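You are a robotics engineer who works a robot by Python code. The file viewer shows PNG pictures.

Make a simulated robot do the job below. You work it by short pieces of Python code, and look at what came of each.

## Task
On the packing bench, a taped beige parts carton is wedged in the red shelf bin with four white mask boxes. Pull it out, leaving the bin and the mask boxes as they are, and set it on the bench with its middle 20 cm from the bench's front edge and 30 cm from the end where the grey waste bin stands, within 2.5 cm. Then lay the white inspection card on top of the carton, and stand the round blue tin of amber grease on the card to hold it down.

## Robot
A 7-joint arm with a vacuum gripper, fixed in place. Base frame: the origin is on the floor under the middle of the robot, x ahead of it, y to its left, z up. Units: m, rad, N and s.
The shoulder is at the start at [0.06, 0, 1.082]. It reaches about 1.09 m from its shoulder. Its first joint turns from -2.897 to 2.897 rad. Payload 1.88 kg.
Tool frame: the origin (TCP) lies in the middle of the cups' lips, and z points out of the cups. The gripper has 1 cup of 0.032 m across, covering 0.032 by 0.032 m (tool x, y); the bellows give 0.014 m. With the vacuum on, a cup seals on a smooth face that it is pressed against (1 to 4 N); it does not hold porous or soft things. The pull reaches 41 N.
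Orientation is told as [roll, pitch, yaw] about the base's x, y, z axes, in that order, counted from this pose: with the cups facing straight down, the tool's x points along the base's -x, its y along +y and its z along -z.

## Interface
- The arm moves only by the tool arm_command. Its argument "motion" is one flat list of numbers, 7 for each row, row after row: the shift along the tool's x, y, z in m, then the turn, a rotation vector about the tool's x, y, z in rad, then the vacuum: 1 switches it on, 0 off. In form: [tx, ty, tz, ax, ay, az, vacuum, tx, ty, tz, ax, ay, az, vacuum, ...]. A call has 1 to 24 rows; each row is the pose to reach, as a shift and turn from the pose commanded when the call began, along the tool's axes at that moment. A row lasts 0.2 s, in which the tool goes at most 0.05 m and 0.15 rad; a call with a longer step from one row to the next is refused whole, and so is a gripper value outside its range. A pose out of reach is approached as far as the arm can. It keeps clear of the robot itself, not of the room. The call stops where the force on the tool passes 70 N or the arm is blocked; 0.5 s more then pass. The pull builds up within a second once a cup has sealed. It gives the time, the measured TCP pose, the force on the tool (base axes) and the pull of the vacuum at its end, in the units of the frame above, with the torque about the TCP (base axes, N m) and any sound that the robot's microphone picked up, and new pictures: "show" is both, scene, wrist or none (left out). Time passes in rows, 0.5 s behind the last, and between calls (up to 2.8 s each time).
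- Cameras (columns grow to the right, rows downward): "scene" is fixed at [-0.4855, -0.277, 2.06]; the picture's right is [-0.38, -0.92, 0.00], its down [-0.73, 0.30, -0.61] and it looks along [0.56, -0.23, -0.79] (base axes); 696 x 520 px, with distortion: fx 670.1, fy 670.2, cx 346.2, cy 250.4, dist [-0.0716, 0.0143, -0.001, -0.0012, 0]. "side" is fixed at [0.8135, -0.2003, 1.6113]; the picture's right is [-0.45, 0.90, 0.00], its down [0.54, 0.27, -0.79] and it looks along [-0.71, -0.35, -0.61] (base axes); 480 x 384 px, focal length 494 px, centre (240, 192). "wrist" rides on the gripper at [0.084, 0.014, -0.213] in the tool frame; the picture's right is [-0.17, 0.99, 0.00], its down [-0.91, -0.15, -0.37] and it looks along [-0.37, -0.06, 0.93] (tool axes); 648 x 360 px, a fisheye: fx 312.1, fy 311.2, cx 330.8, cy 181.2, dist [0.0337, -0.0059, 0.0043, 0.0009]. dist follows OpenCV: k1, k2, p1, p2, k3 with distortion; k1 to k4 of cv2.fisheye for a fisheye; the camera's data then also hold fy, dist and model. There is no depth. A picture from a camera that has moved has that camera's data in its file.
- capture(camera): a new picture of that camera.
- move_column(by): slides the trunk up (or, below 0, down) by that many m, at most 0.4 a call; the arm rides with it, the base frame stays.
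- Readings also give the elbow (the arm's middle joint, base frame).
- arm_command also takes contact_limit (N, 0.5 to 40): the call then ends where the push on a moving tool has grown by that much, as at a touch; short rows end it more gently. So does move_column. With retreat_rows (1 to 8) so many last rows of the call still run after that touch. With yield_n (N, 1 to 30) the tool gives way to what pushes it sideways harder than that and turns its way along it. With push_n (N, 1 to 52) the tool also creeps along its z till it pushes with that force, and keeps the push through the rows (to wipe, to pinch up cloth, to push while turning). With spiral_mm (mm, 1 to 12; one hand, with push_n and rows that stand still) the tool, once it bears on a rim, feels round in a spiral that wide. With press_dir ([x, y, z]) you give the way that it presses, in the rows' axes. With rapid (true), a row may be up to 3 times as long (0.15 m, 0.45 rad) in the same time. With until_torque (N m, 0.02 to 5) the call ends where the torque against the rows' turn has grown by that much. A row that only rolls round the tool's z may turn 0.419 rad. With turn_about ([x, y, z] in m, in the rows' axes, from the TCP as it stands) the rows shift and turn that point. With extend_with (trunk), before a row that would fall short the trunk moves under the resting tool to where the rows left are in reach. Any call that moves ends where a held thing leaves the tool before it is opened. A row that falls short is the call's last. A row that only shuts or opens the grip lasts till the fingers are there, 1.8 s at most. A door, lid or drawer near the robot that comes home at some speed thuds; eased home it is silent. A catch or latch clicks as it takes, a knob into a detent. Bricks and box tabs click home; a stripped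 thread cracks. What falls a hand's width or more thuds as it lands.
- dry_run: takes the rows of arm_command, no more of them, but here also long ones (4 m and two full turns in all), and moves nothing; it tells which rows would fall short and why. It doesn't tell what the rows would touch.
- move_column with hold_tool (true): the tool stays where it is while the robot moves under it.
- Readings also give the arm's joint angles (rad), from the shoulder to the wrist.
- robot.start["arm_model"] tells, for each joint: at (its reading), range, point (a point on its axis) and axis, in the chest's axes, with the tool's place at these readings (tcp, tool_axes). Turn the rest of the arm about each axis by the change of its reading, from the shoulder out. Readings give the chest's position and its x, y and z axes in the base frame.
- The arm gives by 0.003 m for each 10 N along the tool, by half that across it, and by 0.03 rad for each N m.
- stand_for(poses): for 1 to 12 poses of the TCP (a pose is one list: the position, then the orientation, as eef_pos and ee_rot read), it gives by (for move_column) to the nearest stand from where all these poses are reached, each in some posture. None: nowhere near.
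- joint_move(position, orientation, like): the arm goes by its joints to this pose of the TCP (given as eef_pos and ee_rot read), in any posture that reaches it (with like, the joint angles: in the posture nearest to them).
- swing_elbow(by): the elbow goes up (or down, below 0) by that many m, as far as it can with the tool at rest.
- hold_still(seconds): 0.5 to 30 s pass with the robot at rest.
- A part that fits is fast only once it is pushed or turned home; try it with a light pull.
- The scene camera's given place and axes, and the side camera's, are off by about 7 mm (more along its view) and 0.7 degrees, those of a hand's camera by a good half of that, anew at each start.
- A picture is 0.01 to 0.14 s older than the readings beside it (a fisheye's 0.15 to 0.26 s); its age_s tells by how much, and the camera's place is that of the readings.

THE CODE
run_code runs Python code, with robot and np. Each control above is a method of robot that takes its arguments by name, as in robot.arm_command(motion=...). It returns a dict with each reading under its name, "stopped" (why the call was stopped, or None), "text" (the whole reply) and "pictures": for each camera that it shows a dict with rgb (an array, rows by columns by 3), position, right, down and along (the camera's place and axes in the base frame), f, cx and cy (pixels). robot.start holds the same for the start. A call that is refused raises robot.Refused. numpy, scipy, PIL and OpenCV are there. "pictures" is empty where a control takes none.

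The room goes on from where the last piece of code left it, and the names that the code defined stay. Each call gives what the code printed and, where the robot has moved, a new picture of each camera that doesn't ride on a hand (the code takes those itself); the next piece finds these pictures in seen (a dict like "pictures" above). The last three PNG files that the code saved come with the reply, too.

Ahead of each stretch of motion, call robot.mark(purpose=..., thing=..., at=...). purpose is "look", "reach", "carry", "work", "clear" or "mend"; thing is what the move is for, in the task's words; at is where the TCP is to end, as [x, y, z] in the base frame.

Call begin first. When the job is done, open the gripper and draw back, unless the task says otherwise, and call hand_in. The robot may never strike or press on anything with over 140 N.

Request:
begin()

```text
The code runs in /workdir/runs/start0.
time_s: 0.0
eef_pos: [0.2667, -0.2861, 1.2287]
ee_rot: [0.0, 0.001, -0.001]
ft_force: [-0.2, -0.5, 0.2]
ft_torque: [0.0, 0.03, 0.03]
pull: 0.1
joint angles: [0.946, -0.187, 0.037, 1.679, -0.648, 1.972, -1.593]
elbow: [0.0444, 0.022, 1.4802]
trunk travel left (down, up): [-0.525, 0.065]
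chest position: [-0.0014, 0.0006, 1.0807]
chest axes: [[1.0, 0.0, 0.0002], [0.0, 1.0, 0.0], [-0.0002, 0.0, 1.0]]
at 0 s; pictures: scene, side
```

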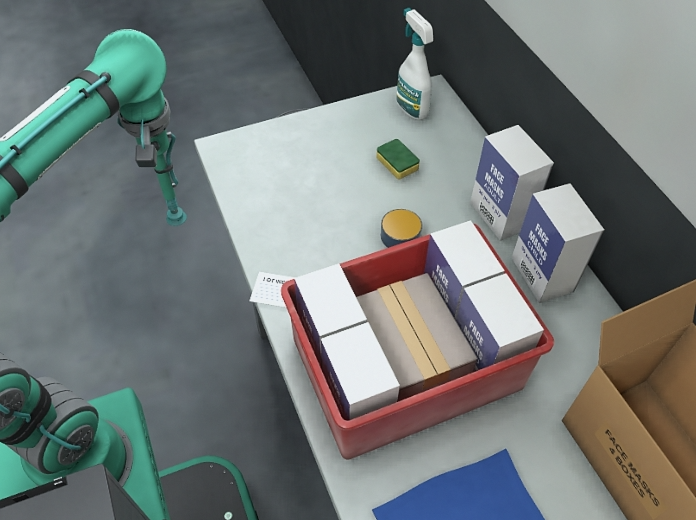

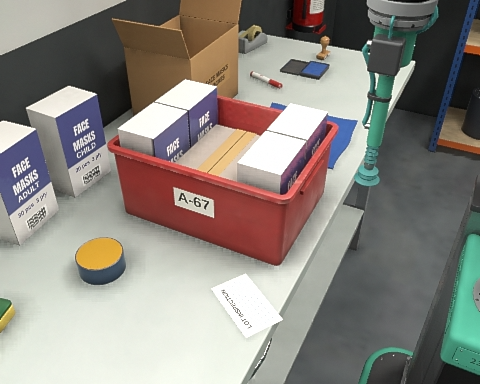

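```python
from PIL import Image
import cv2
print(robot.start.keys())
for k,v in robot.start.items():
    if k!='pictures': print(k, v)
for k,v in robot.start['pictures'].items():
    print(k, {a:(b if a!='rgb' else b.shape) for a,b in v.items()})
P={c:robot.capture(camera=c) for c in ['scene','side','wrist']}
print(P['wrist'].keys())
def pic(r,c): return r['pictures'][c]
W0=pic(P['wrist'],'wrist'); S0=pic(P['scene'],'scene'); D0=pic(P['side'],'side')
print({a:(b if a!='rgb' else b.shape) for a,b in W0.items()})
def save(p,name,s=2,box=None):
    im=Image.fromarray(p['rgb'] if isinstance(p,dict) else p)
    if box: im=im.crop(box)
    im.resize((int(im.width*s),int(im.height*s)),Image.BICUBIC).save(name)
save(S0,'s.png',2); save(D0,'d.png',3); save(W0,'w.png',2)
```

```text
dict_keys(['stopped', 'text', 'time_s', 'eef_pos', 'ee_rot', 'ft_force', 'ft_torque', 'pull', 'joint angles', 'elbow', 'trunk travel left (down, up)', 'chest position', 'chest axes', 'pictures', 'arm_model'])
stopped None
text time_s: 0.0
eef_pos: [0.2667, -0.2861, 1.2287]
ee_rot: [0.0, 0.001, -0.001]
ft_force: [-0.2, -0.5, 0.2]
ft_torque: [0.0, 0.03, 0.03]
pull: 0.1
joint angles: [0.946, -0.187, 0.037, 1.679, -0.648, 1.972, -1.593]
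elbow: [0.0444, 0.022, 1.4802]
trunk travel left (down, up): [-0.525, 0.065]
chest position: [-0.0014, 0.0006, 1.0807]
chest axes: [[1.0, 0.0, 0.0002], [0.0, 1.0, 0.0], [-0.0002, 0.0, 1.0]]
time_s 0.0
eef_pos [0.2667, -0.2861, 1.2287]
ee_rot [0.0, 0.001, -0.001]
ft_force [-0.2, -0.5, 0.2]
ft_torque [0.0, 0.03, 0.03]
pull 0.1
joint angles [0.946, -0.187, 0.037, 1.679, -0.648, 1.972, -1.593]
elbow [0.0444, 0.022, 1.4802]
trunk travel left (down, up) [-0.525, 0.065]
chest position [-0.0014, 0.0006, 1.0807]
chest axes [[1.0, 0.0, 0.0002], [0.0, 1.0, 0.0], [-0.0002, 0.0, 1.0]]
arm_model {'at': [0.94579, -0.18692, 0.03578, 1.67936, -0.64682, 1.9717, -1.59261], 'range': [[-2.86234, 2.86234], [-1.46608, 2.05949], [-0.45379, 1.65806], [0.03491, 2.56563], [-2.86234, 2.86234], [-2.86234, 2.86234], [-3.00197, 3.00197]], 'point': [[0.0602, 0.0, -0.1724], [0.0602, 0.0, 0.0006], [0.0387, 0.0298, 0.1954], [0.0441, 0.0224, 0.3973], [0.1147, -0.0754, 0.442], [0.2667, -0.2862, 0.453], [0.2667, -0.2862, 0.383]], 'axis': [[-0.0002, 0.0, -1.0], [0.811, 0.5851, -0.0001], [0.811, 0.5851, -0.0001], [0.811, 0.5851, -0.0001], [0.5846, -0.8102, 0.0424], [0.8656, -0.0189, -0.5003], [-0.0002, 0.0, -1.0]], 'slides': [False, False, False, False, False, False, False], 'tcp': [0.2667, -0.2862, 0.147], 'tool_axes': [[-1.0, 0.0, 0.0002], [0.0, 1.0, 0.0], [-0.0002, 0.0, -1.0]]}
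scene {'position': array([-0.4855, -0.277 ,  2.06  ]), 'right': array([-0.3844, -0.9232,  0.    ]), 'down': array([-0.7314,  0.3046, -0.6102]), 'along': array([ 0.5633, -0.2346, -0.7923]), 'f': 670.1, 'cx': 346.2, 'cy': 250.4, 'fy': 670.2, 'dist': array([-0.0716,  0.0143, -0.001 , -0.0012,  0.    ]), 'model': 'radial', 'age_s': 0.022, 'rgb': (520, 696, 3)}
wrist {'position': array([ 0.1831, -0.2724,  1.4417]), 'right': array([1.642e-01, 9.865e-01, 1.000e-04]), 'down': array([ 0.9141, -0.1522,  0.3759]), 'along': array([ 0.3708, -0.0616, -0.9266]), 'f': 312.1, 'cx': 330.8, 'cy': 181.2, 'fy': 311.2, 'dist': array([ 0.0337, -0.0059,  0.0043,  0.0009]), 'model': 'fisheye', 'age_s': 0.22, 'rgb': (360, 648, 3)}
side {'position': array([ 0.8135, -0.2003,  1.6113]), 'right': array([-0.4451,  0.8955,  0.    ]), 'down': array([ 0.5448,  0.2708, -0.7936]), 'along': array([-0.7107, -0.3533, -0.6084]), 'f': 494.1, 'cx': 240.0, 'cy': 192.0, 'age_s': 0.032, 'rgb': (384, 480, 3)}
dict_keys(['stopped', 'text', 'taken', 'pictures'])
{'position': array([ 0.1831, -0.2724,  1.4417]), 'right': array([1.642e-01, 9.865e-01, 1.000e-04]), 'down': array([ 0.9141, -0.1522,  0.3759]), 'along': array([ 0.3708, -0.0616, -0.9266]), 'f': 312.1, 'cx': 330.8, 'cy': 181.2, 'fy': 311.2, 'dist': array([ 0.0337, -0.0059,  0.0043,  0.0009]), 'model': 'fisheye', 'age_s': 0.22, 'rgb': (360, 648, 3)}
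at 0 s; pictures: s.png, d.png, w.png
```

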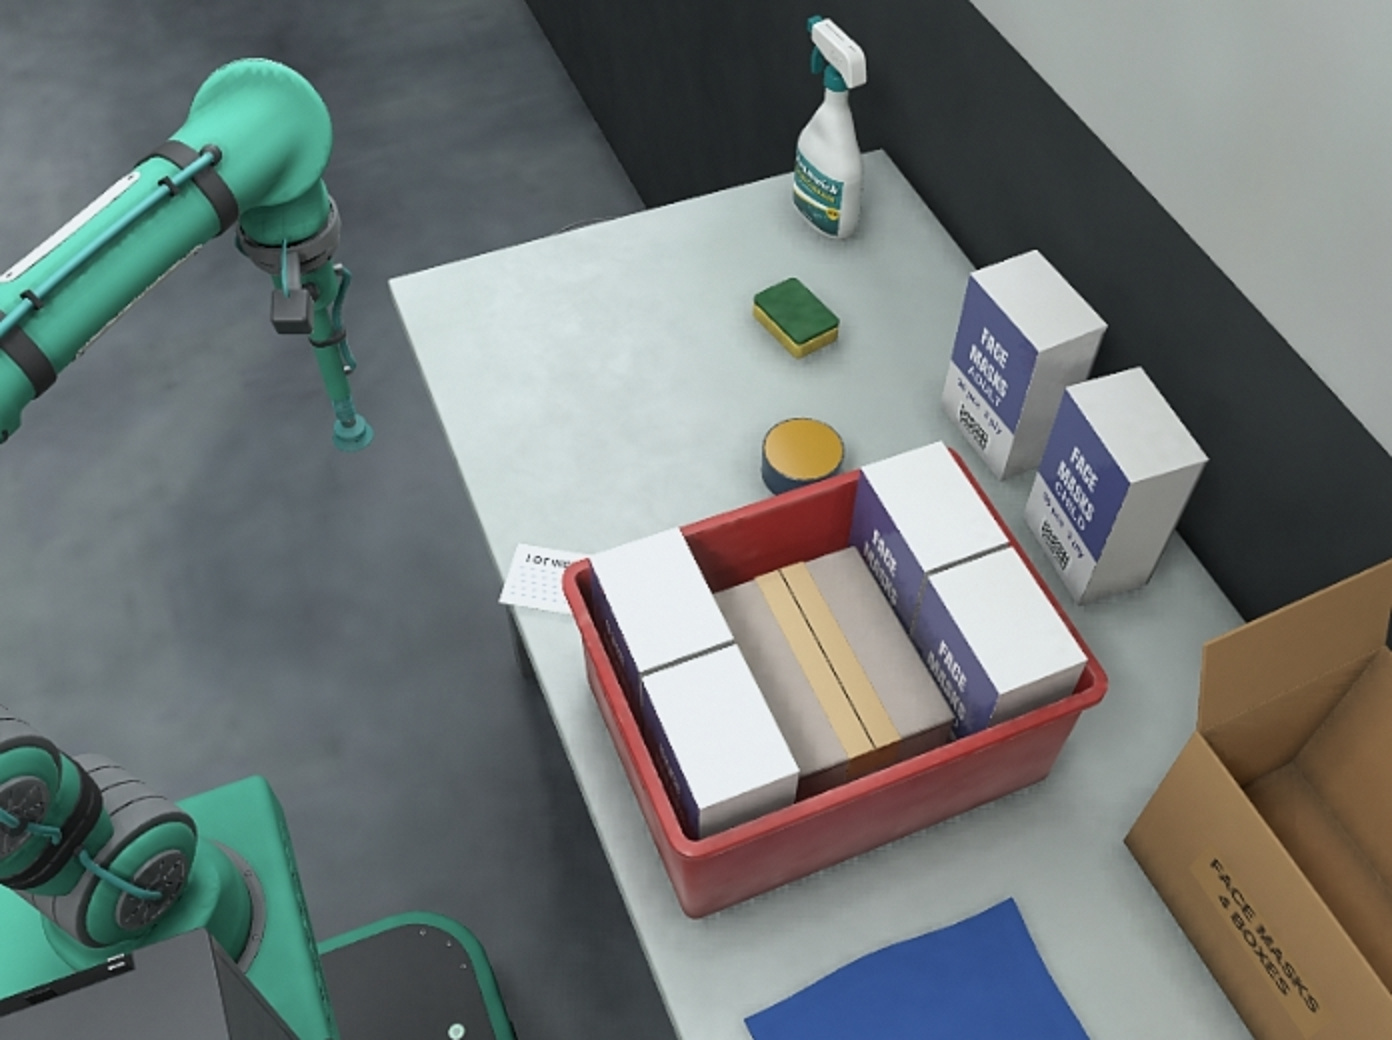

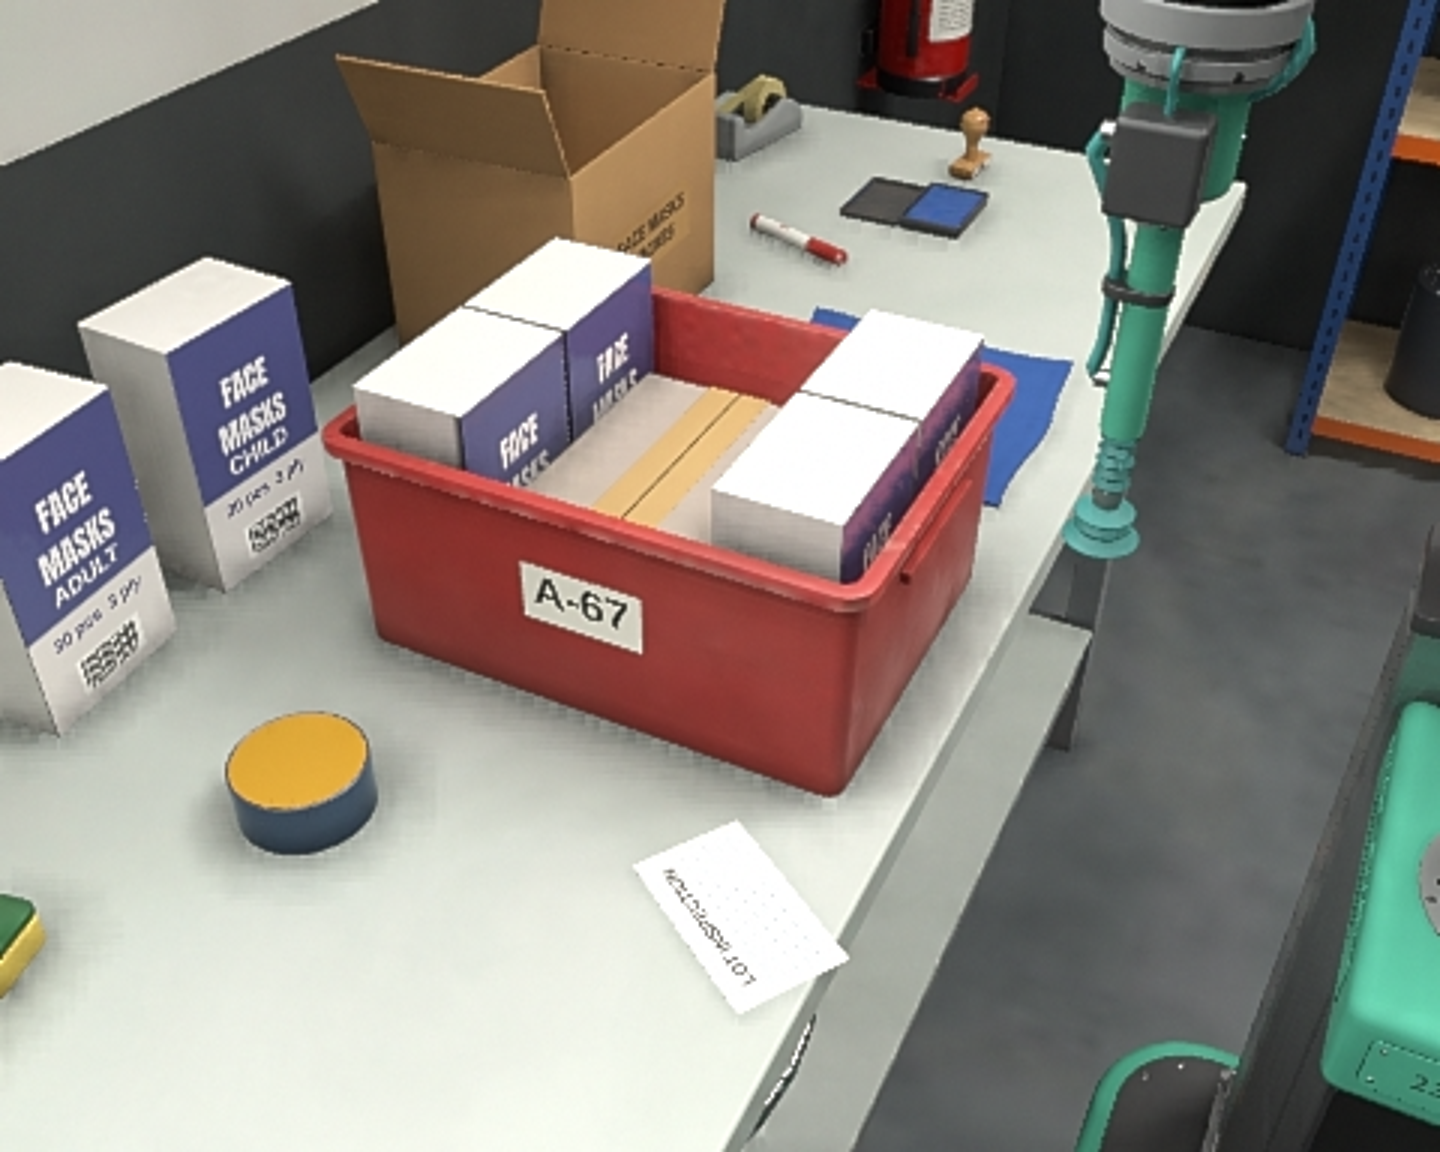

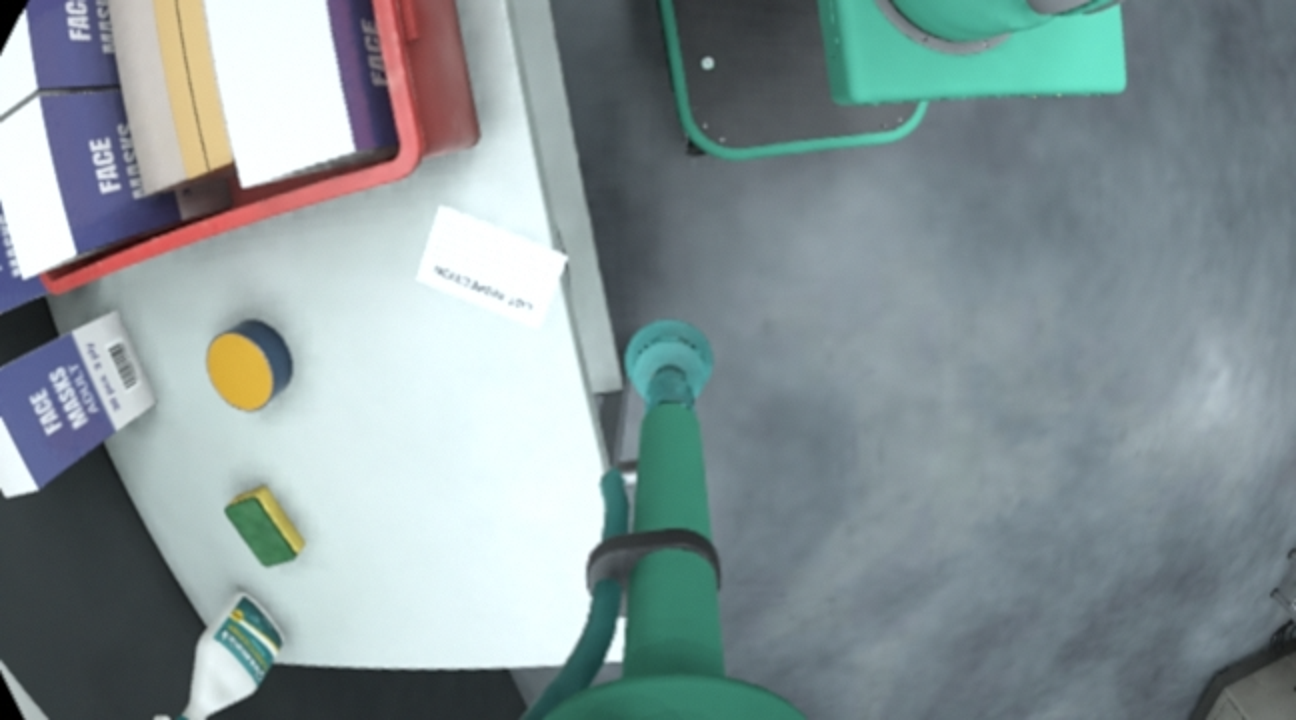

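```python
def ray(p,u,v):
    fx=p['f']; fy=p.get('fy',fx)
    K=np.array([[fx,0,p['cx']],[0,fy,p['cy']],[0,0,1.]])
    pt=np.array([[[u,v]]],float)
    if p.get('model')=='fisheye':
        xy=cv2.fisheye.undistortPoints(pt,K,np.array(p['dist'],float))[0,0]
    elif 'dist' in p:
        xy=cv2.undistortPoints(pt,K,np.array(p['dist'],float))[0,0]
    else: xy=np.array([(u-p['cx'])/fx,(v-p['cy'])/fy])
    d=xy[0]*np.array(p['right'])+xy[1]*np.array(p['down'])+np.array(p['along'])
    return np.array(p['position'],float), d/np.linalg.norm(d)
def proj(p,X):
    X=np.atleast_2d(X)-p['position']
    c=np.stack([X@p['right'],X@p['down'],X@p['along']],1)
    fx=p['f']; fy=p.get('fy',fx)
    K=np.array([[fx,0,p['cx']],[0,fy,p['cy']],[0,0,1.]])
    if p.get('model')=='fisheye':
        r=np.hypot(c[:,0],c[:,1]); th=np.arctan2(r,c[:,2]); k=p['dist']
        td=th*(1+k[0]*th**2+k[1]*th**4+k[2]*th**6+k[3]*th**8)
        return np.stack([fx*td*c[:,0]/r+p['cx'],fy*td*c[:,1]/r+p['cy']],1)
    return cv2.projectPoints(c,np.zeros(3),np.zeros(3),K,np.array(p.get('dist',np.zeros(5)),float))[0][:,0]
def onz(p,u,v,z):
    o,d=ray(p,u,v); return o+d*(z-o[2])/d[2]
def tri(obs):
    A=np.zeros((3,3));b=np.zeros(3);R=[]
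    for p,u,v in obs:
        o,d=ray(p,u,v);M=np.eye(3)-np.outer(d,d);A+=M;b+=M@o;R.append((o,M))
    X=np.linalg.solve(A,b)
    return X,[round(float(np.linalg.norm(M@(X-o))),4) for o,M in R]
np.set_printoptions(precision=4,suppress=True)
print(proj(S0,robot.start['eef_pos']),proj(D0,robot.start['eef_pos']),proj(W0,robot.start['eef_pos']))
save(S0,'a.png',6,(180,60,460,200)); save(D0,'b.png',6,(180,240,400,384)); save(W0,'c.png',5,(200,200,480,360))
```

```text
[[173.3942 222.2466]] [[366.2714 178.732 ]] [[331.0598 179.0782]]
at 0 s; pictures: a.png, b.png, c.png
```

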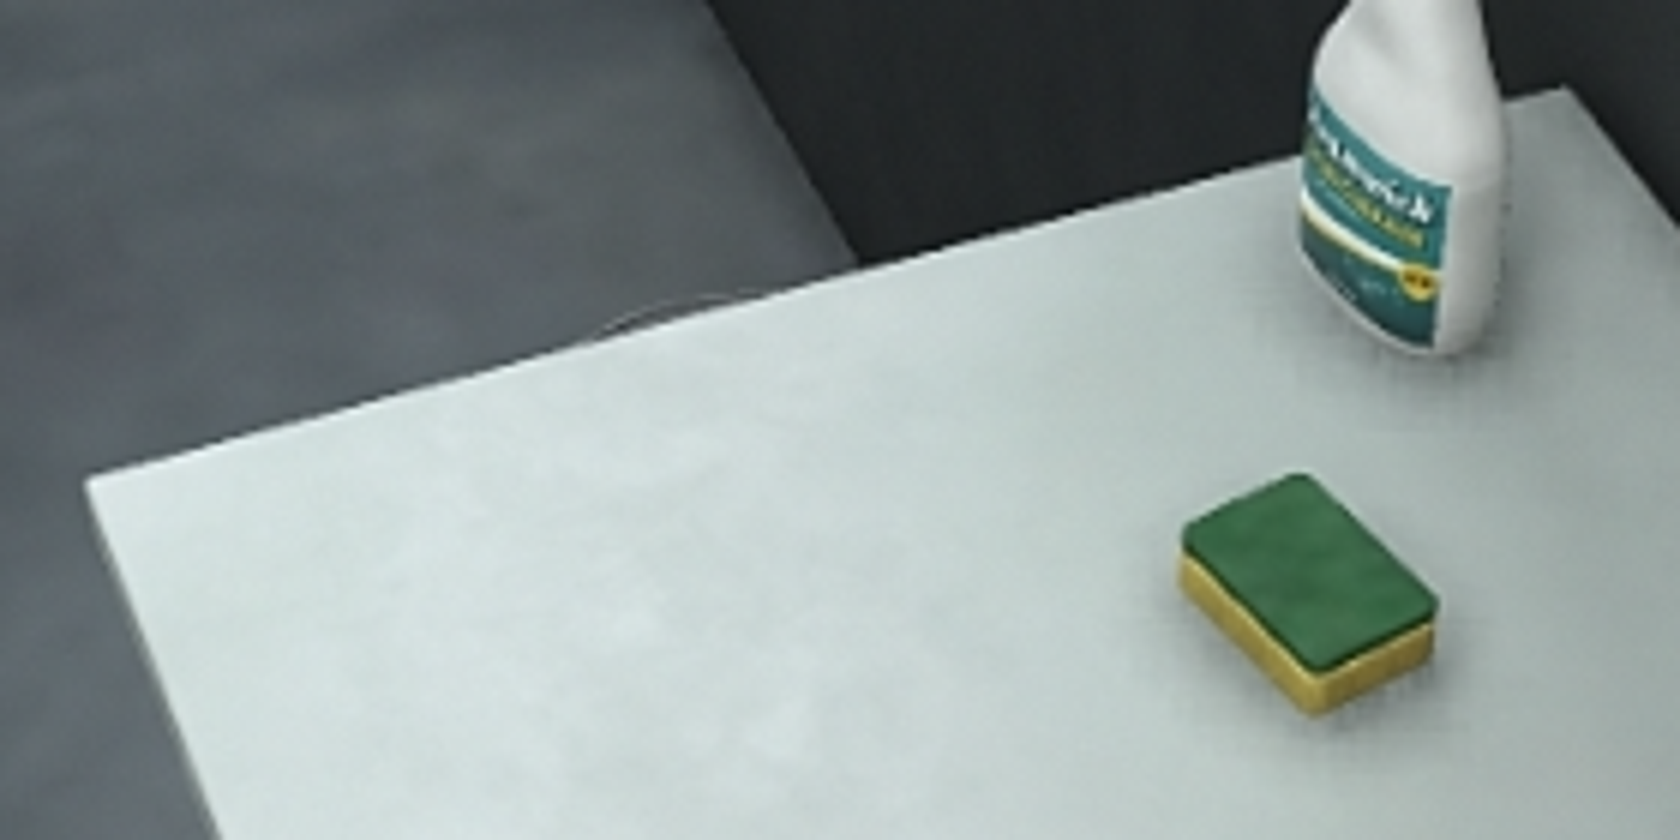

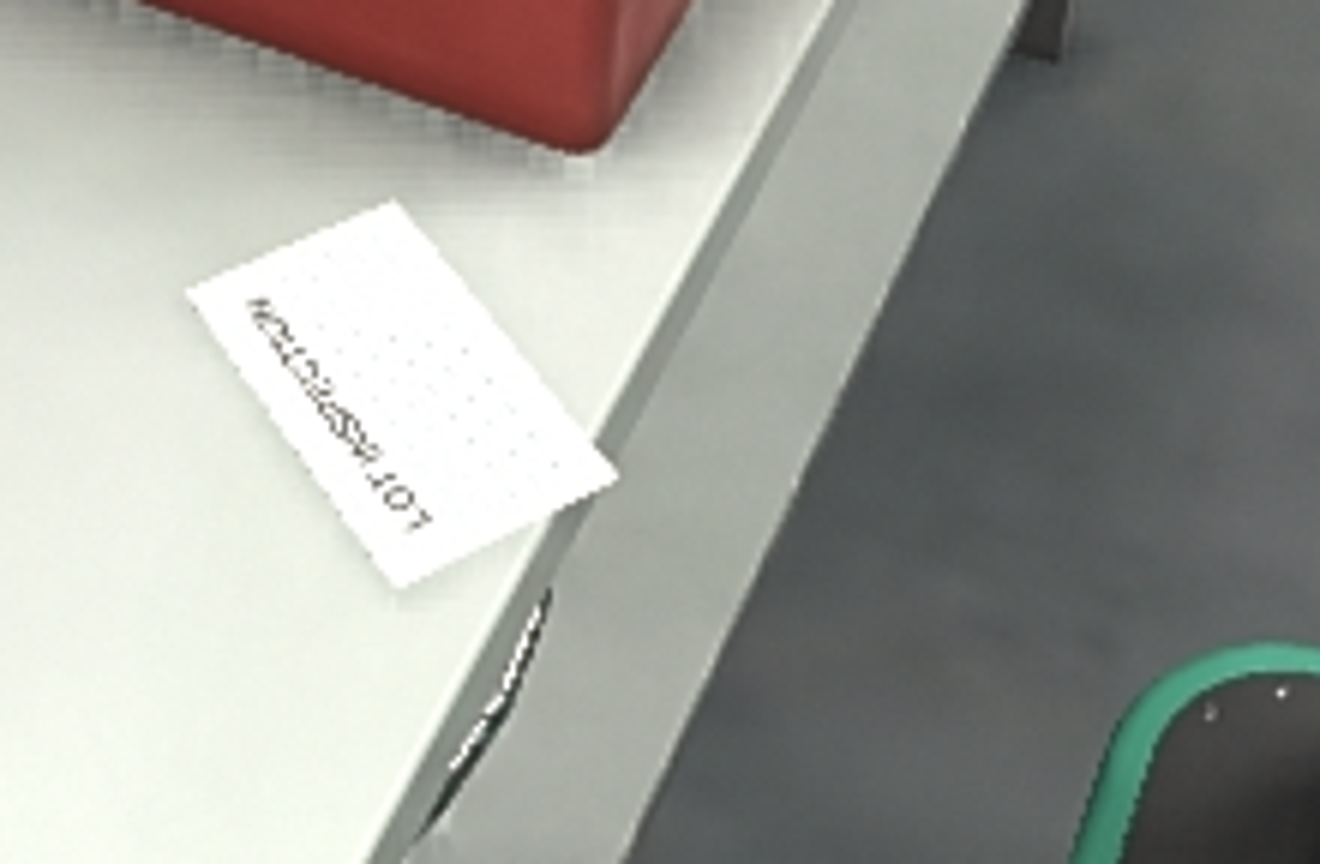

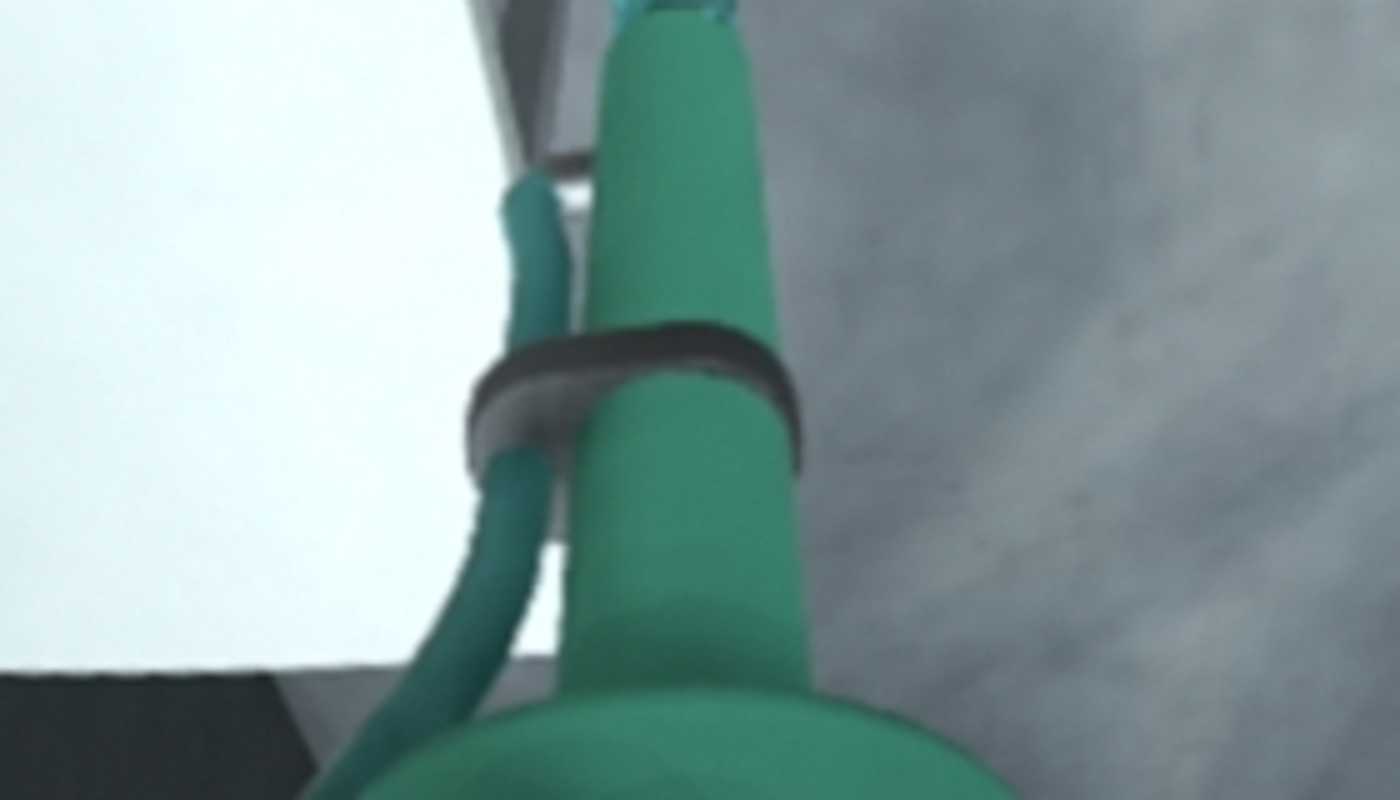

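```python
def avg(cam,n=6):
    L=[robot.capture(camera=cam)['pictures'][cam] for i in range(n)]
    p=dict(L[-1]); p['rgb']=np.mean([l['rgb'].astype(float) for l in L],0).round().astype(np.uint8); return p
S0=avg('scene');D0=avg('side');W0=avg('wrist')
save(S0,'a.png',5,(270,200,570,440)); save(D0,'b.png',6,(100,70,350,230)); save(W0,'c.png',5,(0,0,300,220))
```

```text
at 0 s; pictures: a.png, b.png, c.png
```

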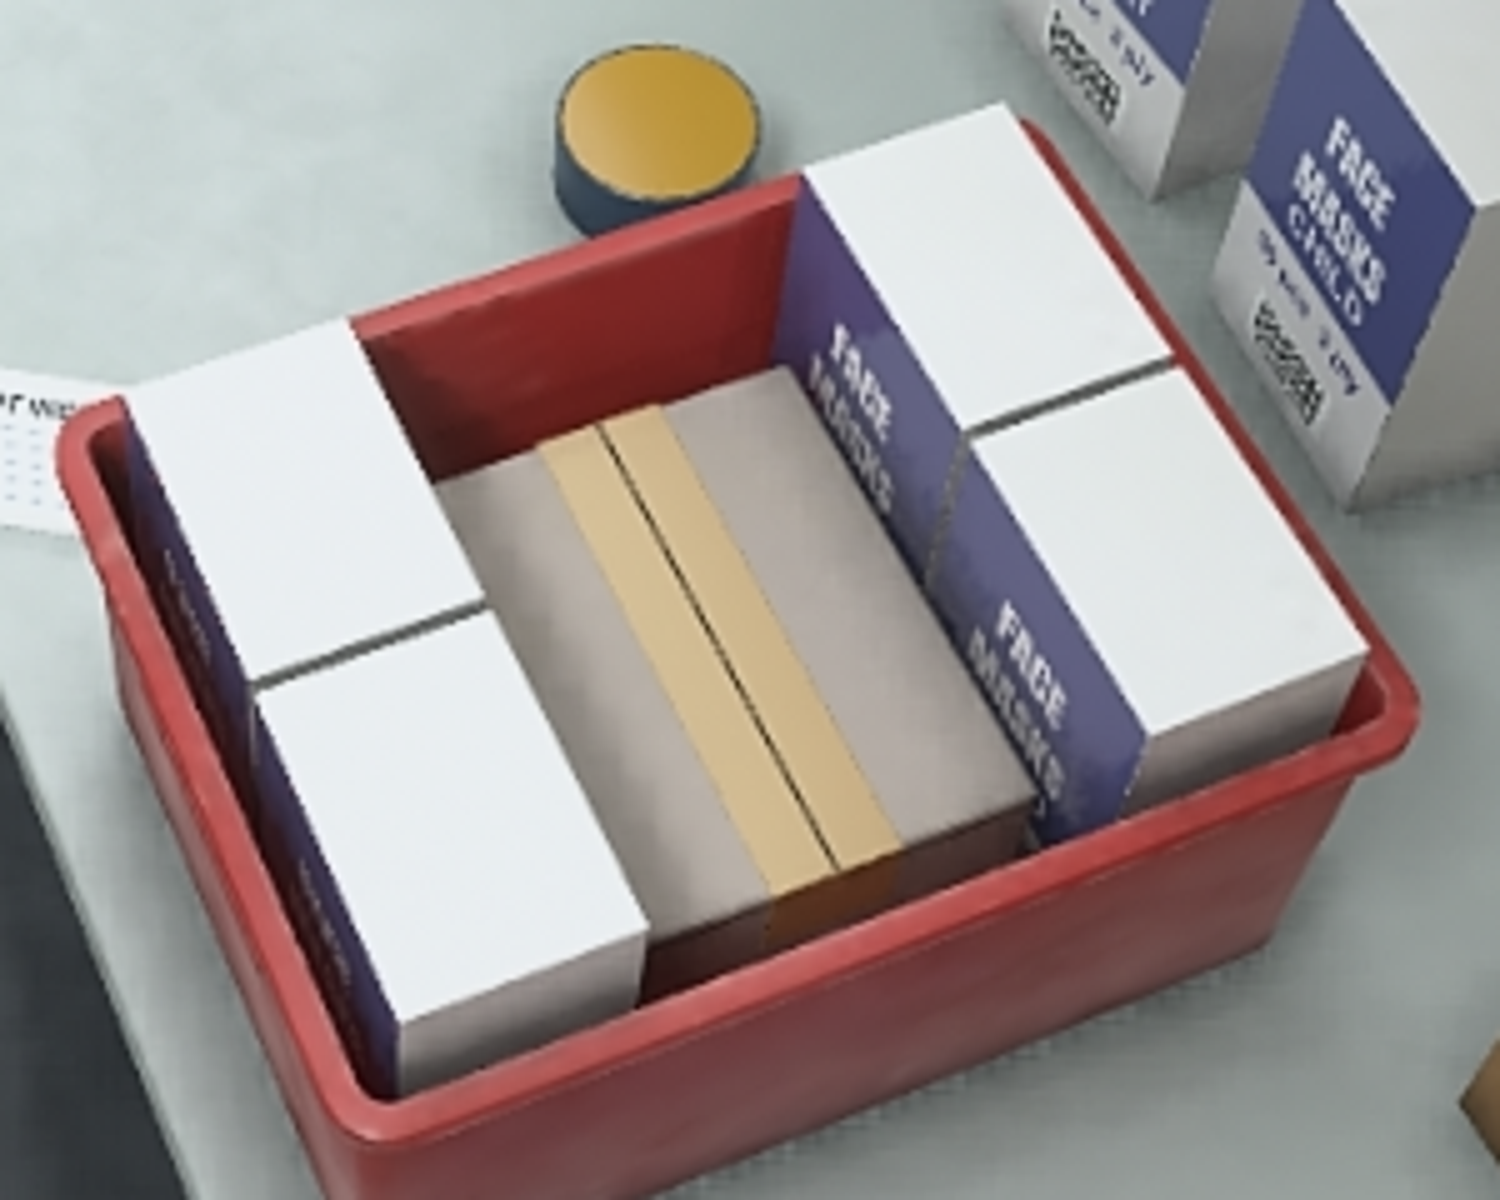

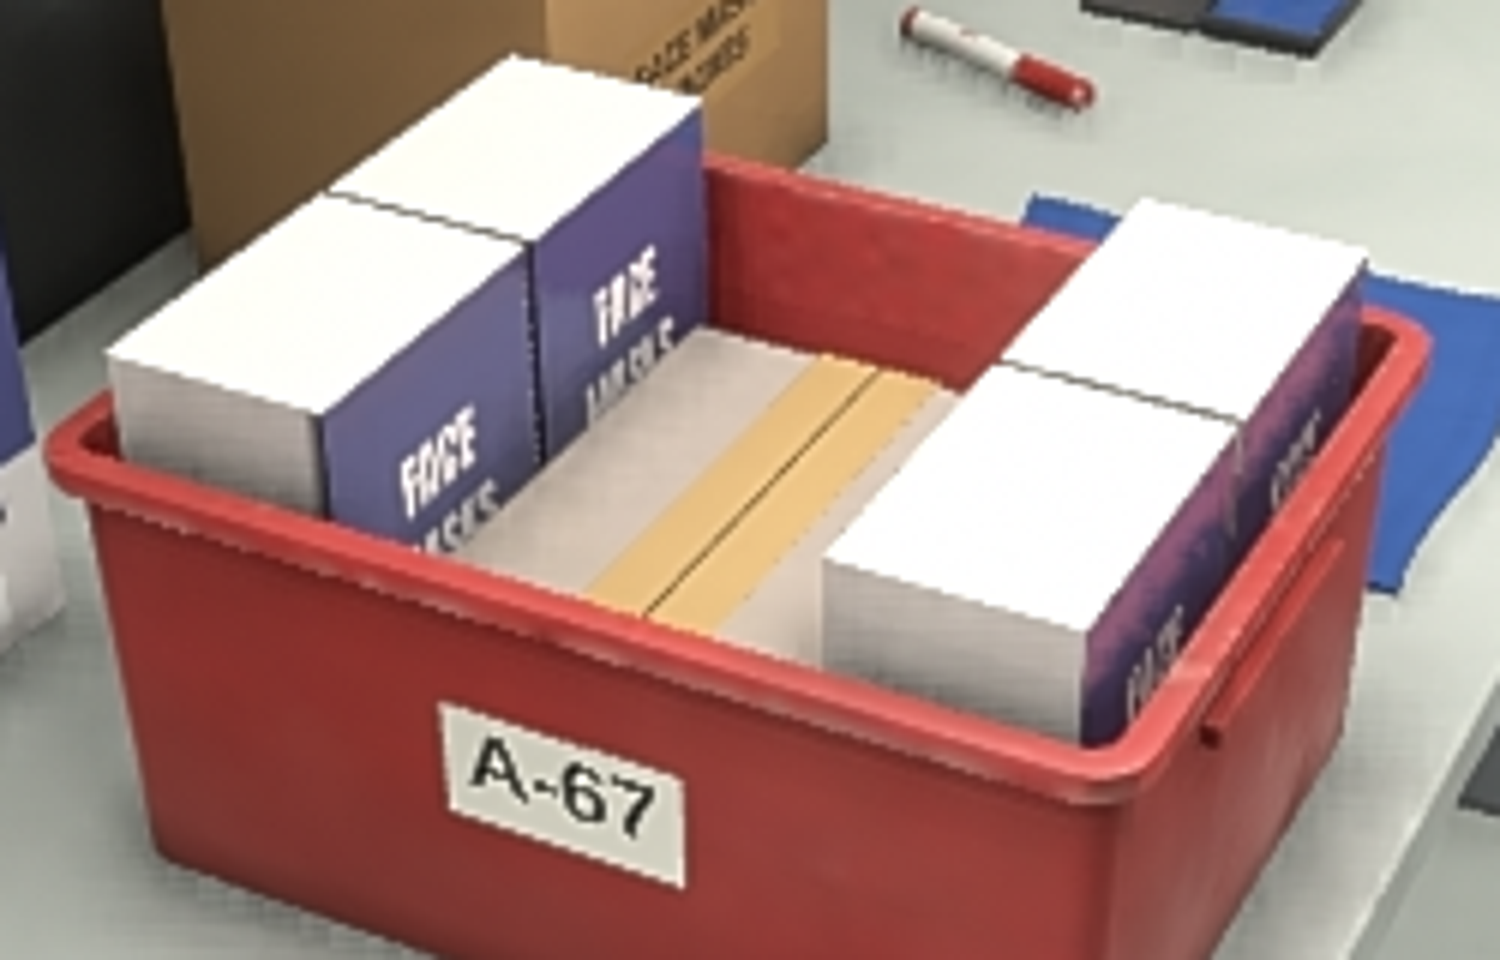

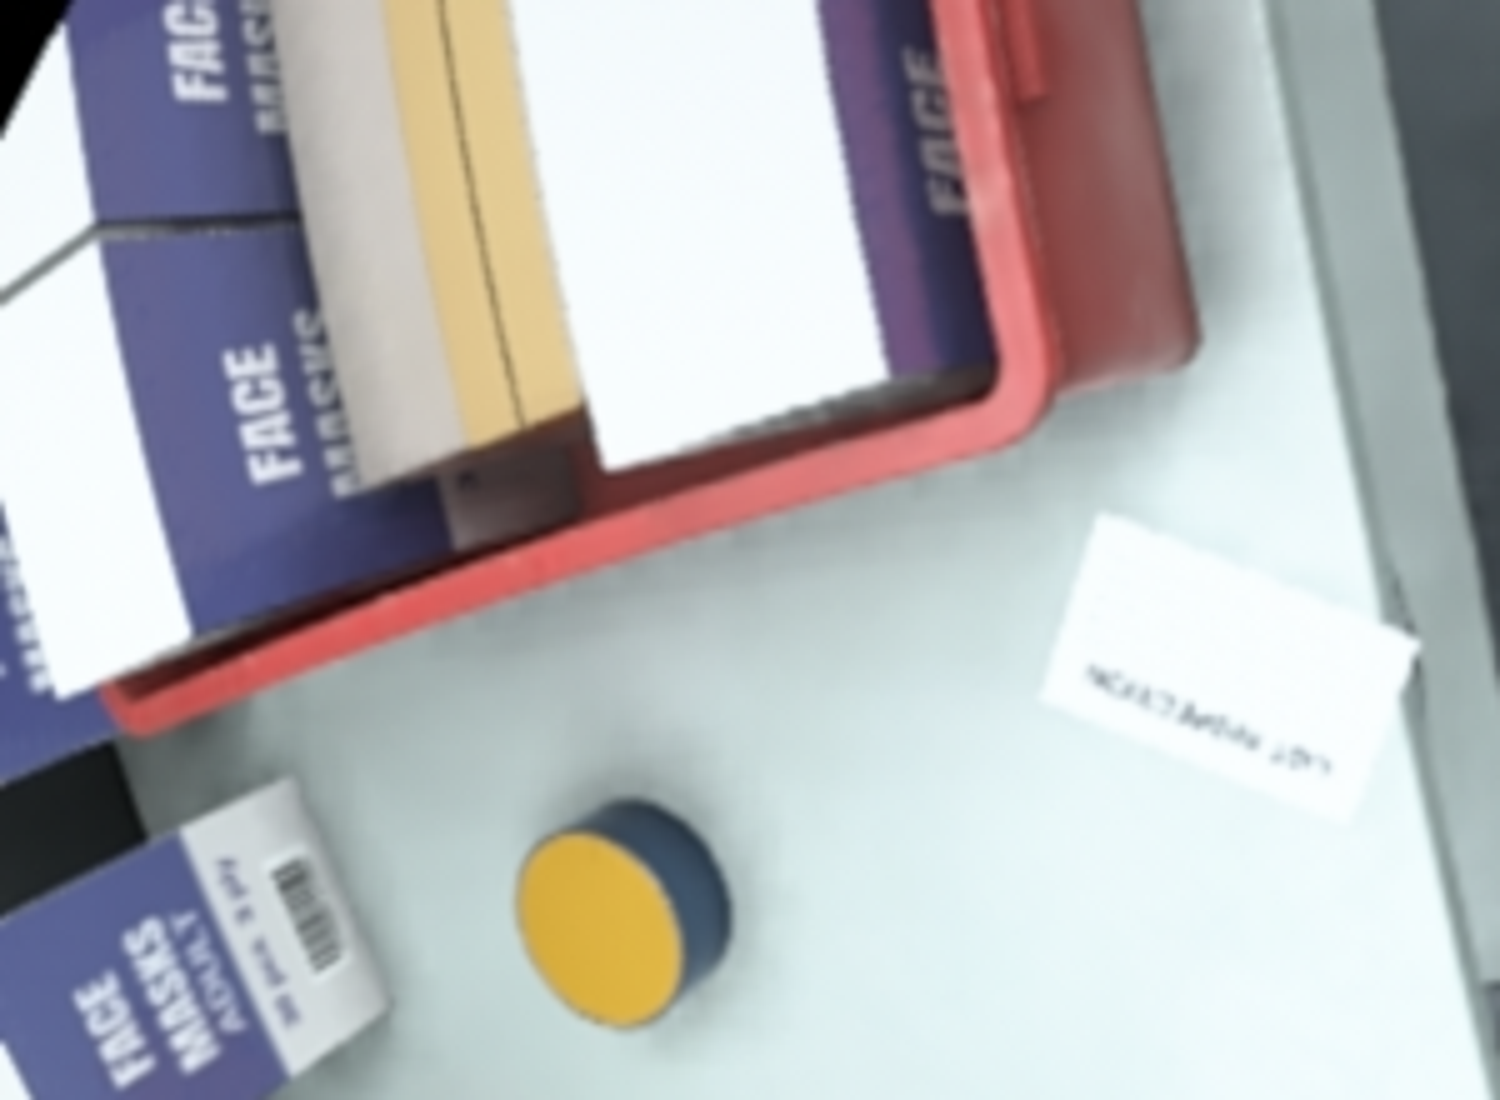

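```python
from scipy.optimize import least_squares
from scipy.spatial.transform import Rotation as Rot
s=lambda x,y:('S',270+x/5,200+y/5)
d=lambda x,y:('D',100+x/6,70+y/6)
w=lambda x,y:('W',x/5,y/5)
pts={
'fb_back+':[s(347,316),d(822,559),w(606,472)],
'fb_front+':[s(124,392),d(1085,630),w(889,378)],
'fb_front-':[s(399,1021),d(1368,252)],
'fb_back-':[s(647,927),d(1146,198)],
'fb_midback':[s(487,602),d(1001,362)],
'fb_midfront':[s(253,687),d(1241,419)],
'bb_front+':[s(803,169),d(320,416),w(192,636)],
'bb_back+':[s(1002,102),d(106,351),w(58,699)],
'bb_back-':[s(1369,650),d(511,55)],
'bb_front-':[s(1148,733),d(702,98)],
'bb_midfront':[s(968,435),d(529,242),w(98,231)],
'bb_midback':[s(1176,362),d(327,192)],
'c_back+':[s(785,365),w(362,489)],
'c_back-':[s(1036,791),d(702,326)],
'c_seam+':[s(598,424),w(524,428)],
'c_seam-':[s(840,869),d(879,369)],
'c_tapeb+':[s(657,405),w(470,448)],
'c_tapeb-':[s(903,846),d(822,355)],
'c_tapef-':[s(773,896),d(940,383)],
'cardA':[('D',211.0,288.8),w(1039,698)],
'cardB':[('D',245.7,273.2),w(1101,512)],
'cardC':[('D',283.5,319.5),w(1421,643),('S',250,301)],
'cardD':[('D',246.7,338.3),w(1345,822),('S',259.5,272)],
'tin':[s(659,122),('D',298.5/3,760.5/3),w(599,929)],
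'cup':[('S',353/2,435/2),('D',1101/3,535/3),('W',669/2,362/2)],
}
cams={'S':S0,'D':D0,'W':W0}
for k,o in pts.items(): print(k,*tri([(cams[c],u,v) for c,u,v in o]))
save(S0,'a.png',12,(150,185,210,240)); save(D0,'b.png',12,(340,145,400,200)); save(W0,'c.png',12,(305,150,365,210))
```

```text
fb_back+ [ 0.1626 -0.53    1.1143] [0.0051, 0.002, 0.0062]
fb_front+ [ 0.1621 -0.4459  1.1153] [0.0056, 0.0016, 0.0061]
fb_front- [-0.0895 -0.4464  1.1181] [0.0017, 0.0017]
fb_back- [-0.0907 -0.5291  1.1192] [0.0013, 0.0013]
fb_midback [ 0.0358 -0.5301  1.1184] [0.002, 0.002]
fb_midfront [ 0.0353 -0.4473  1.1189] [0.0021, 0.0021]
bb_front+ [ 0.1612 -0.7098  1.1124] [0.0043, 0.0035, 0.0069]
bb_back+ [ 0.1611 -0.7933  1.1134] [0.0032, 0.0046, 0.0072]
bb_back- [-0.092  -0.7923  1.1186] [0.001, 0.001]
bb_front- [-0.0911 -0.7081  1.1192] [0.0002, 0.0002]
bb_midfront [ 0.0345 -0.7084  1.1131] [0.0044, 0.0047, 0.008]
bb_midback [ 0.0337 -0.7932  1.1176] [0.0004, 0.0004]
c_back+ [ 0.1352 -0.6992  1.028 ] [0.0047, 0.0047]
c_back- [-0.0626 -0.6963  1.039 ] [0.001, 0.001]
c_seam+ [ 0.1375 -0.6215  1.0284] [0.0053, 0.0053]
c_seam- [-0.0629 -0.6204  1.0395] [0.0008, 0.0008]
c_tapeb+ [ 0.1369 -0.6458  1.0283] [0.0051, 0.0051]
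c_tapeb- [-0.0633 -0.6445  1.039 ] [0.0007, 0.0007]
c_tapef- [-0.0632 -0.595   1.0398] [0.0007, 0.0007]
cardA [ 0.2788 -0.5237  0.903 ] [0.0033, 0.0033]
cardB [ 0.2164 -0.481   0.9056] [0.004, 0.004]
cardC [ 0.2863 -0.3783  0.9077] [0.001, 0.0062, 0.0072]
cardD [ 0.3486 -0.42    0.9058] [0.0013, 0.0057, 0.007]
tin [ 0.326  -0.7423  0.9394] [0.0059, 0.0032, 0.0083]
cup [ 0.2691 -0.2873  1.2319] [0.0062, 0.0024, 0.0039]
at 0 s; pictures: a.png, b.png, c.png
```

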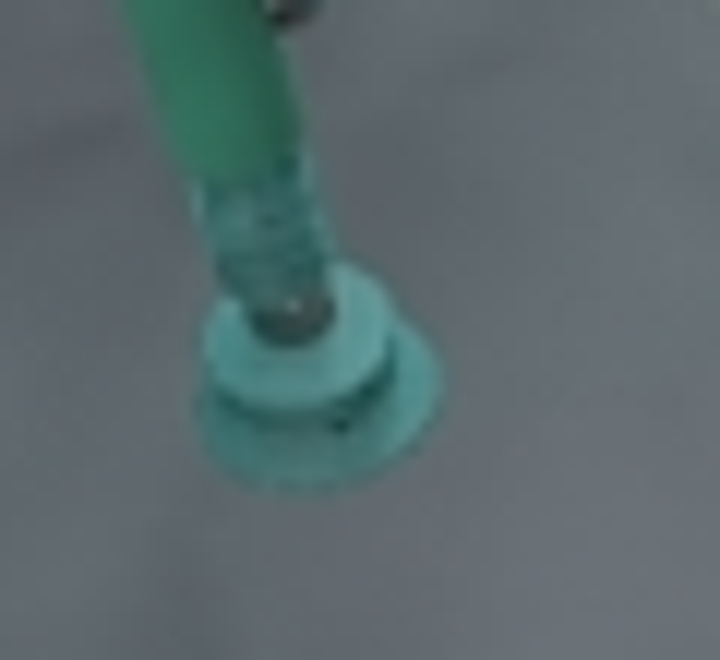

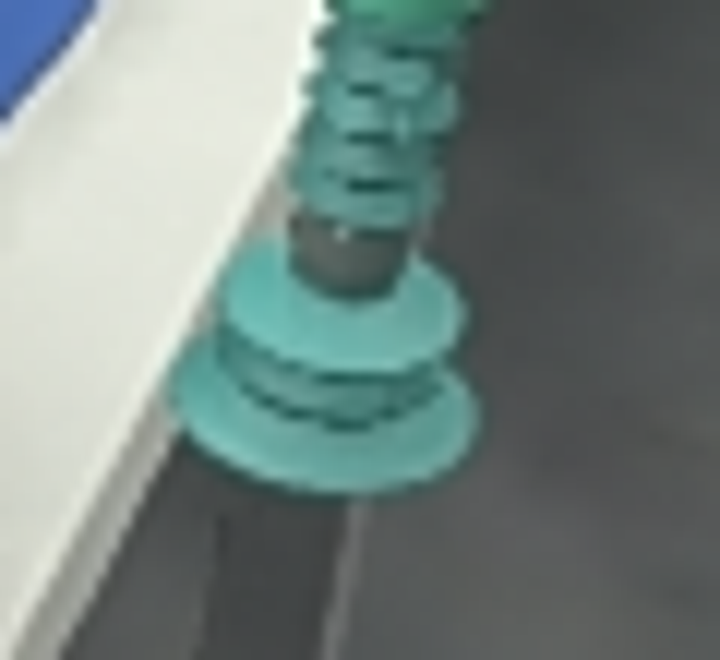

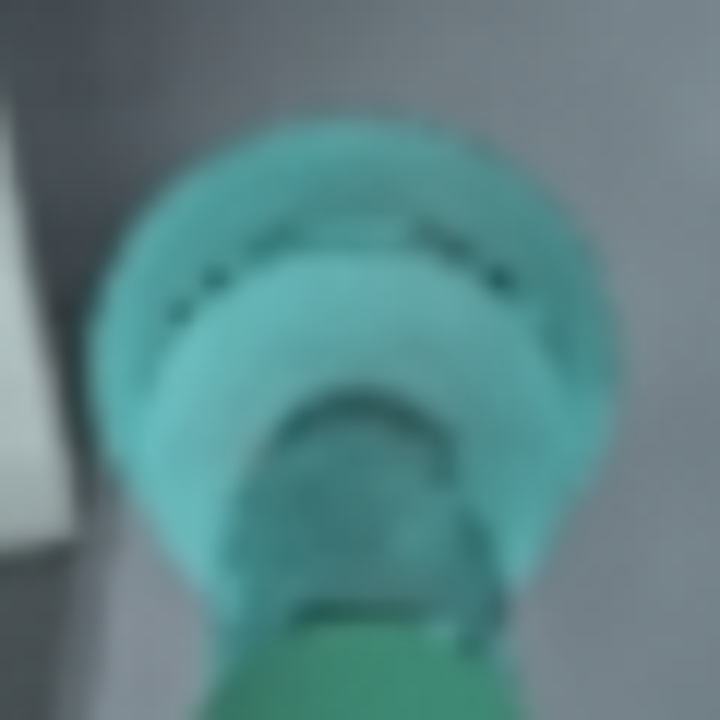

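```python
pts['cup']=[('S',176.7,218.1),('D',367.1,178.7),('W',334.4,180.0)]
pts['bench_back+']=[('S',180+1565/6,60+86/6)]
pts['bench_front+']=[('S',180+85/6,60+482/6)]
def adj(p,x):
    q=dict(p); R=Rot.from_rotvec(x[3:6]).as_matrix()
    q['position']=np.array(p['position'])+x[:3]
    for k in ('right','down','along'): q[k]=R@np.array(p[k])
    return q
def Rtool(rpy): return Rot.from_euler('xyz',rpy).as_matrix()@np.diag([-1.,1,-1])
def adjw(p,x,Rt):
    return adj(p,np.r_[Rt@x[:3],Rt@x[3:6]])
views={'S':(S0,'S',None),'D':(D0,'D',None),'W':(W0,'W',Rtool(robot.start['ee_rot']))}
fixed={'cup':np.array(robot.start['eef_pos'])}
def grp(k):
    if k.startswith('fb_') or k.startswith('bb_'): return 0
    if k.startswith('c_'): return 1
    if k.startswith('card') or k.startswith('bench'): return 2
    return None
def bundle(pts,views,fixed,zfix={},verbose=True):
    names=[k for k in pts if k not in fixed]
    X0=[]
    for k in names:
        o=pts[k]
        if len(o)>1: X0.append(tri([(views[c][0],u,v) for c,u,v in o])[0])
        else: X0.append(onz(views[o[0][0]][0],o[0][1],o[0][2],[1.117,1.035,0.905][grp(k)]))
    x0=np.r_[np.zeros(18),[1.117,1.035,0.905],np.ravel(X0)]
    def mk(x):
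        C={}
        for n,(p,t,Rt) in views.items():
            C[n]=adj(p,x[0:6]) if t=='S' else adj(p,x[6:12]) if t=='D' else adjw(p,x[12:18],Rt)
        return C
    def res(x):
        C=mk(x); X=dict(zip(names,x[21:].reshape(-1,3))); X.update(fixed); r=[]
        for k,o in pts.items():
            for c,u,v in o: r+=list((proj(C[c],X[k])[0]-[u,v])/0.5)
            g=grp(k)
            if g is not None: r.append((X[k][2]-x[18+g])/0.0007)
        for i,sc in ((0,1),(6,1),(12,.55)):
            r+=list(x[i:i+3]/(0.005*sc))+list(x[i+3:i+6]/(0.008*sc))
        for g,z in zfix.items(): r.append((x[18+g]-z)/0.0007)
        return np.array(r)
    o=least_squares(res,x0,loss='soft_l1',f_scale=2,x_scale=0.01)
    x=o.x; X=dict(zip(names,x[21:].reshape(-1,3))); X.update(fixed); C=mk(x)
    if verbose:
        print('cost',o.cost,x[:18].reshape(3,6),x[18:21])
        for k in pts: print(k,X[k],[tuple(np.round(proj(C[c],X[k])[0]-[u,v],1).tolist()) for c,u,v in pts[k]])
    return x,X,C
xb,X,C=bundle(pts,views,fixed)
```

```text
cost 11.679220536432883 [[-0.0005  0.0018  0.0023  0.0009  0.0054  0.0061]
 [-0.0076 -0.0052 -0.0035  0.0048 -0.0028 -0.0025]
 [ 0.0023 -0.0013 -0.0034  0.0043  0.0009 -0.0013]] [1.114  1.0348 0.9047]
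fb_back+ [ 0.1603 -0.5284  1.114 ] [(0.2, 0.0), (0.1, -0.2), (0.1, 0.1)]
fb_front+ [ 0.1597 -0.4448  1.1139] [(-0.1, -0.1), (0.2, 0.2), (-0.2, -0.0)]
fb_front- [-0.0917 -0.4438  1.1137] [(-0.0, -0.1), (0.1, -0.2)]
fb_back- [-0.0923 -0.5266  1.1141] [(-0.0, 0.1), (-0.1, 0.1)]
fb_midback [ 0.0343 -0.527   1.1141] [(-0.1, 0.1), (-0.2, 0.0)]
fb_midfront [ 0.0334 -0.4444  1.1143] [(0.1, 0.1), (0.0, 0.3)]
bb_front+ [ 0.1595 -0.7062  1.1138] [(-0.1, -0.0), (-0.0, -0.2), (0.0, 0.0)]
bb_back+ [ 0.1596 -0.7892  1.1144] [(0.2, -0.1), (0.1, 0.3), (0.2, -0.1)]
bb_back- [-0.0929 -0.7888  1.1139] [(0.1, -0.1), (0.2, 0.0)]
bb_front- [-0.0921 -0.7051  1.1141] [(0.0, 0.0), (0.0, 0.1)]
bb_midfront [ 0.0332 -0.7057  1.1137] [(-0.4, 0.1), (-0.1, 0.2), (-0.6, -0.1)]
bb_midback [ 0.0328 -0.7888  1.1139] [(0.1, -0.1), (0.1, -0.0)]
c_back+ [ 0.1312 -0.694   1.0349] [(0.2, -0.2), (0.3, -0.2)]
c_back- [-0.0642 -0.6932  1.0347] [(-0.2, 0.1), (-0.3, -0.3)]
c_seam+ [ 0.1332 -0.6171  1.0348] [(0.0, -0.1), (0.0, -0.0)]
c_seam- [-0.0648 -0.6174  1.0348] [(-0.0, 0.0), (-0.0, -0.0)]
c_tapeb+ [ 0.1327 -0.6412  1.0349] [(0.1, -0.1), (0.1, -0.1)]
c_tapeb- [-0.0651 -0.6413  1.0347] [(-0.0, -0.0), (0.0, -0.1)]
c_tapef- [-0.0652 -0.592   1.0349] [(0.1, -0.0), (0.1, 0.1)]
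cardA [ 0.2769 -0.5245  0.9046] [(-0.1, -0.3), (0.2, 0.1)]
cardB [ 0.214  -0.4827  0.9048] [(0.2, 0.2), (-0.3, 0.0)]
cardC [ 0.2831 -0.3771  0.9049] [(-0.2, 0.2), (-0.2, -0.2), (-0.3, 0.1)]
cardD [ 0.3454 -0.4184  0.9046] [(-0.3, -0.3), (0.4, 0.1), (0.0, 0.1)]
tin [ 0.323  -0.7382  0.9416] [(0.1, 0.2), (0.2, 0.1), (-0.3, 0.4)]
cup [ 0.2667 -0.2861  1.2287] [(0.0, 0.0), (-0.0, -0.2), (-0.0, -0.0)]
bench_back+ [ 0.7919 -1.0797  0.9047] [(0.0, 0.0)]
bench_front+ [ 0.792  -0.3902  0.9047] [(0.0, 0.0)]
at 0 s; pictures: none, as the robot has not moved
```

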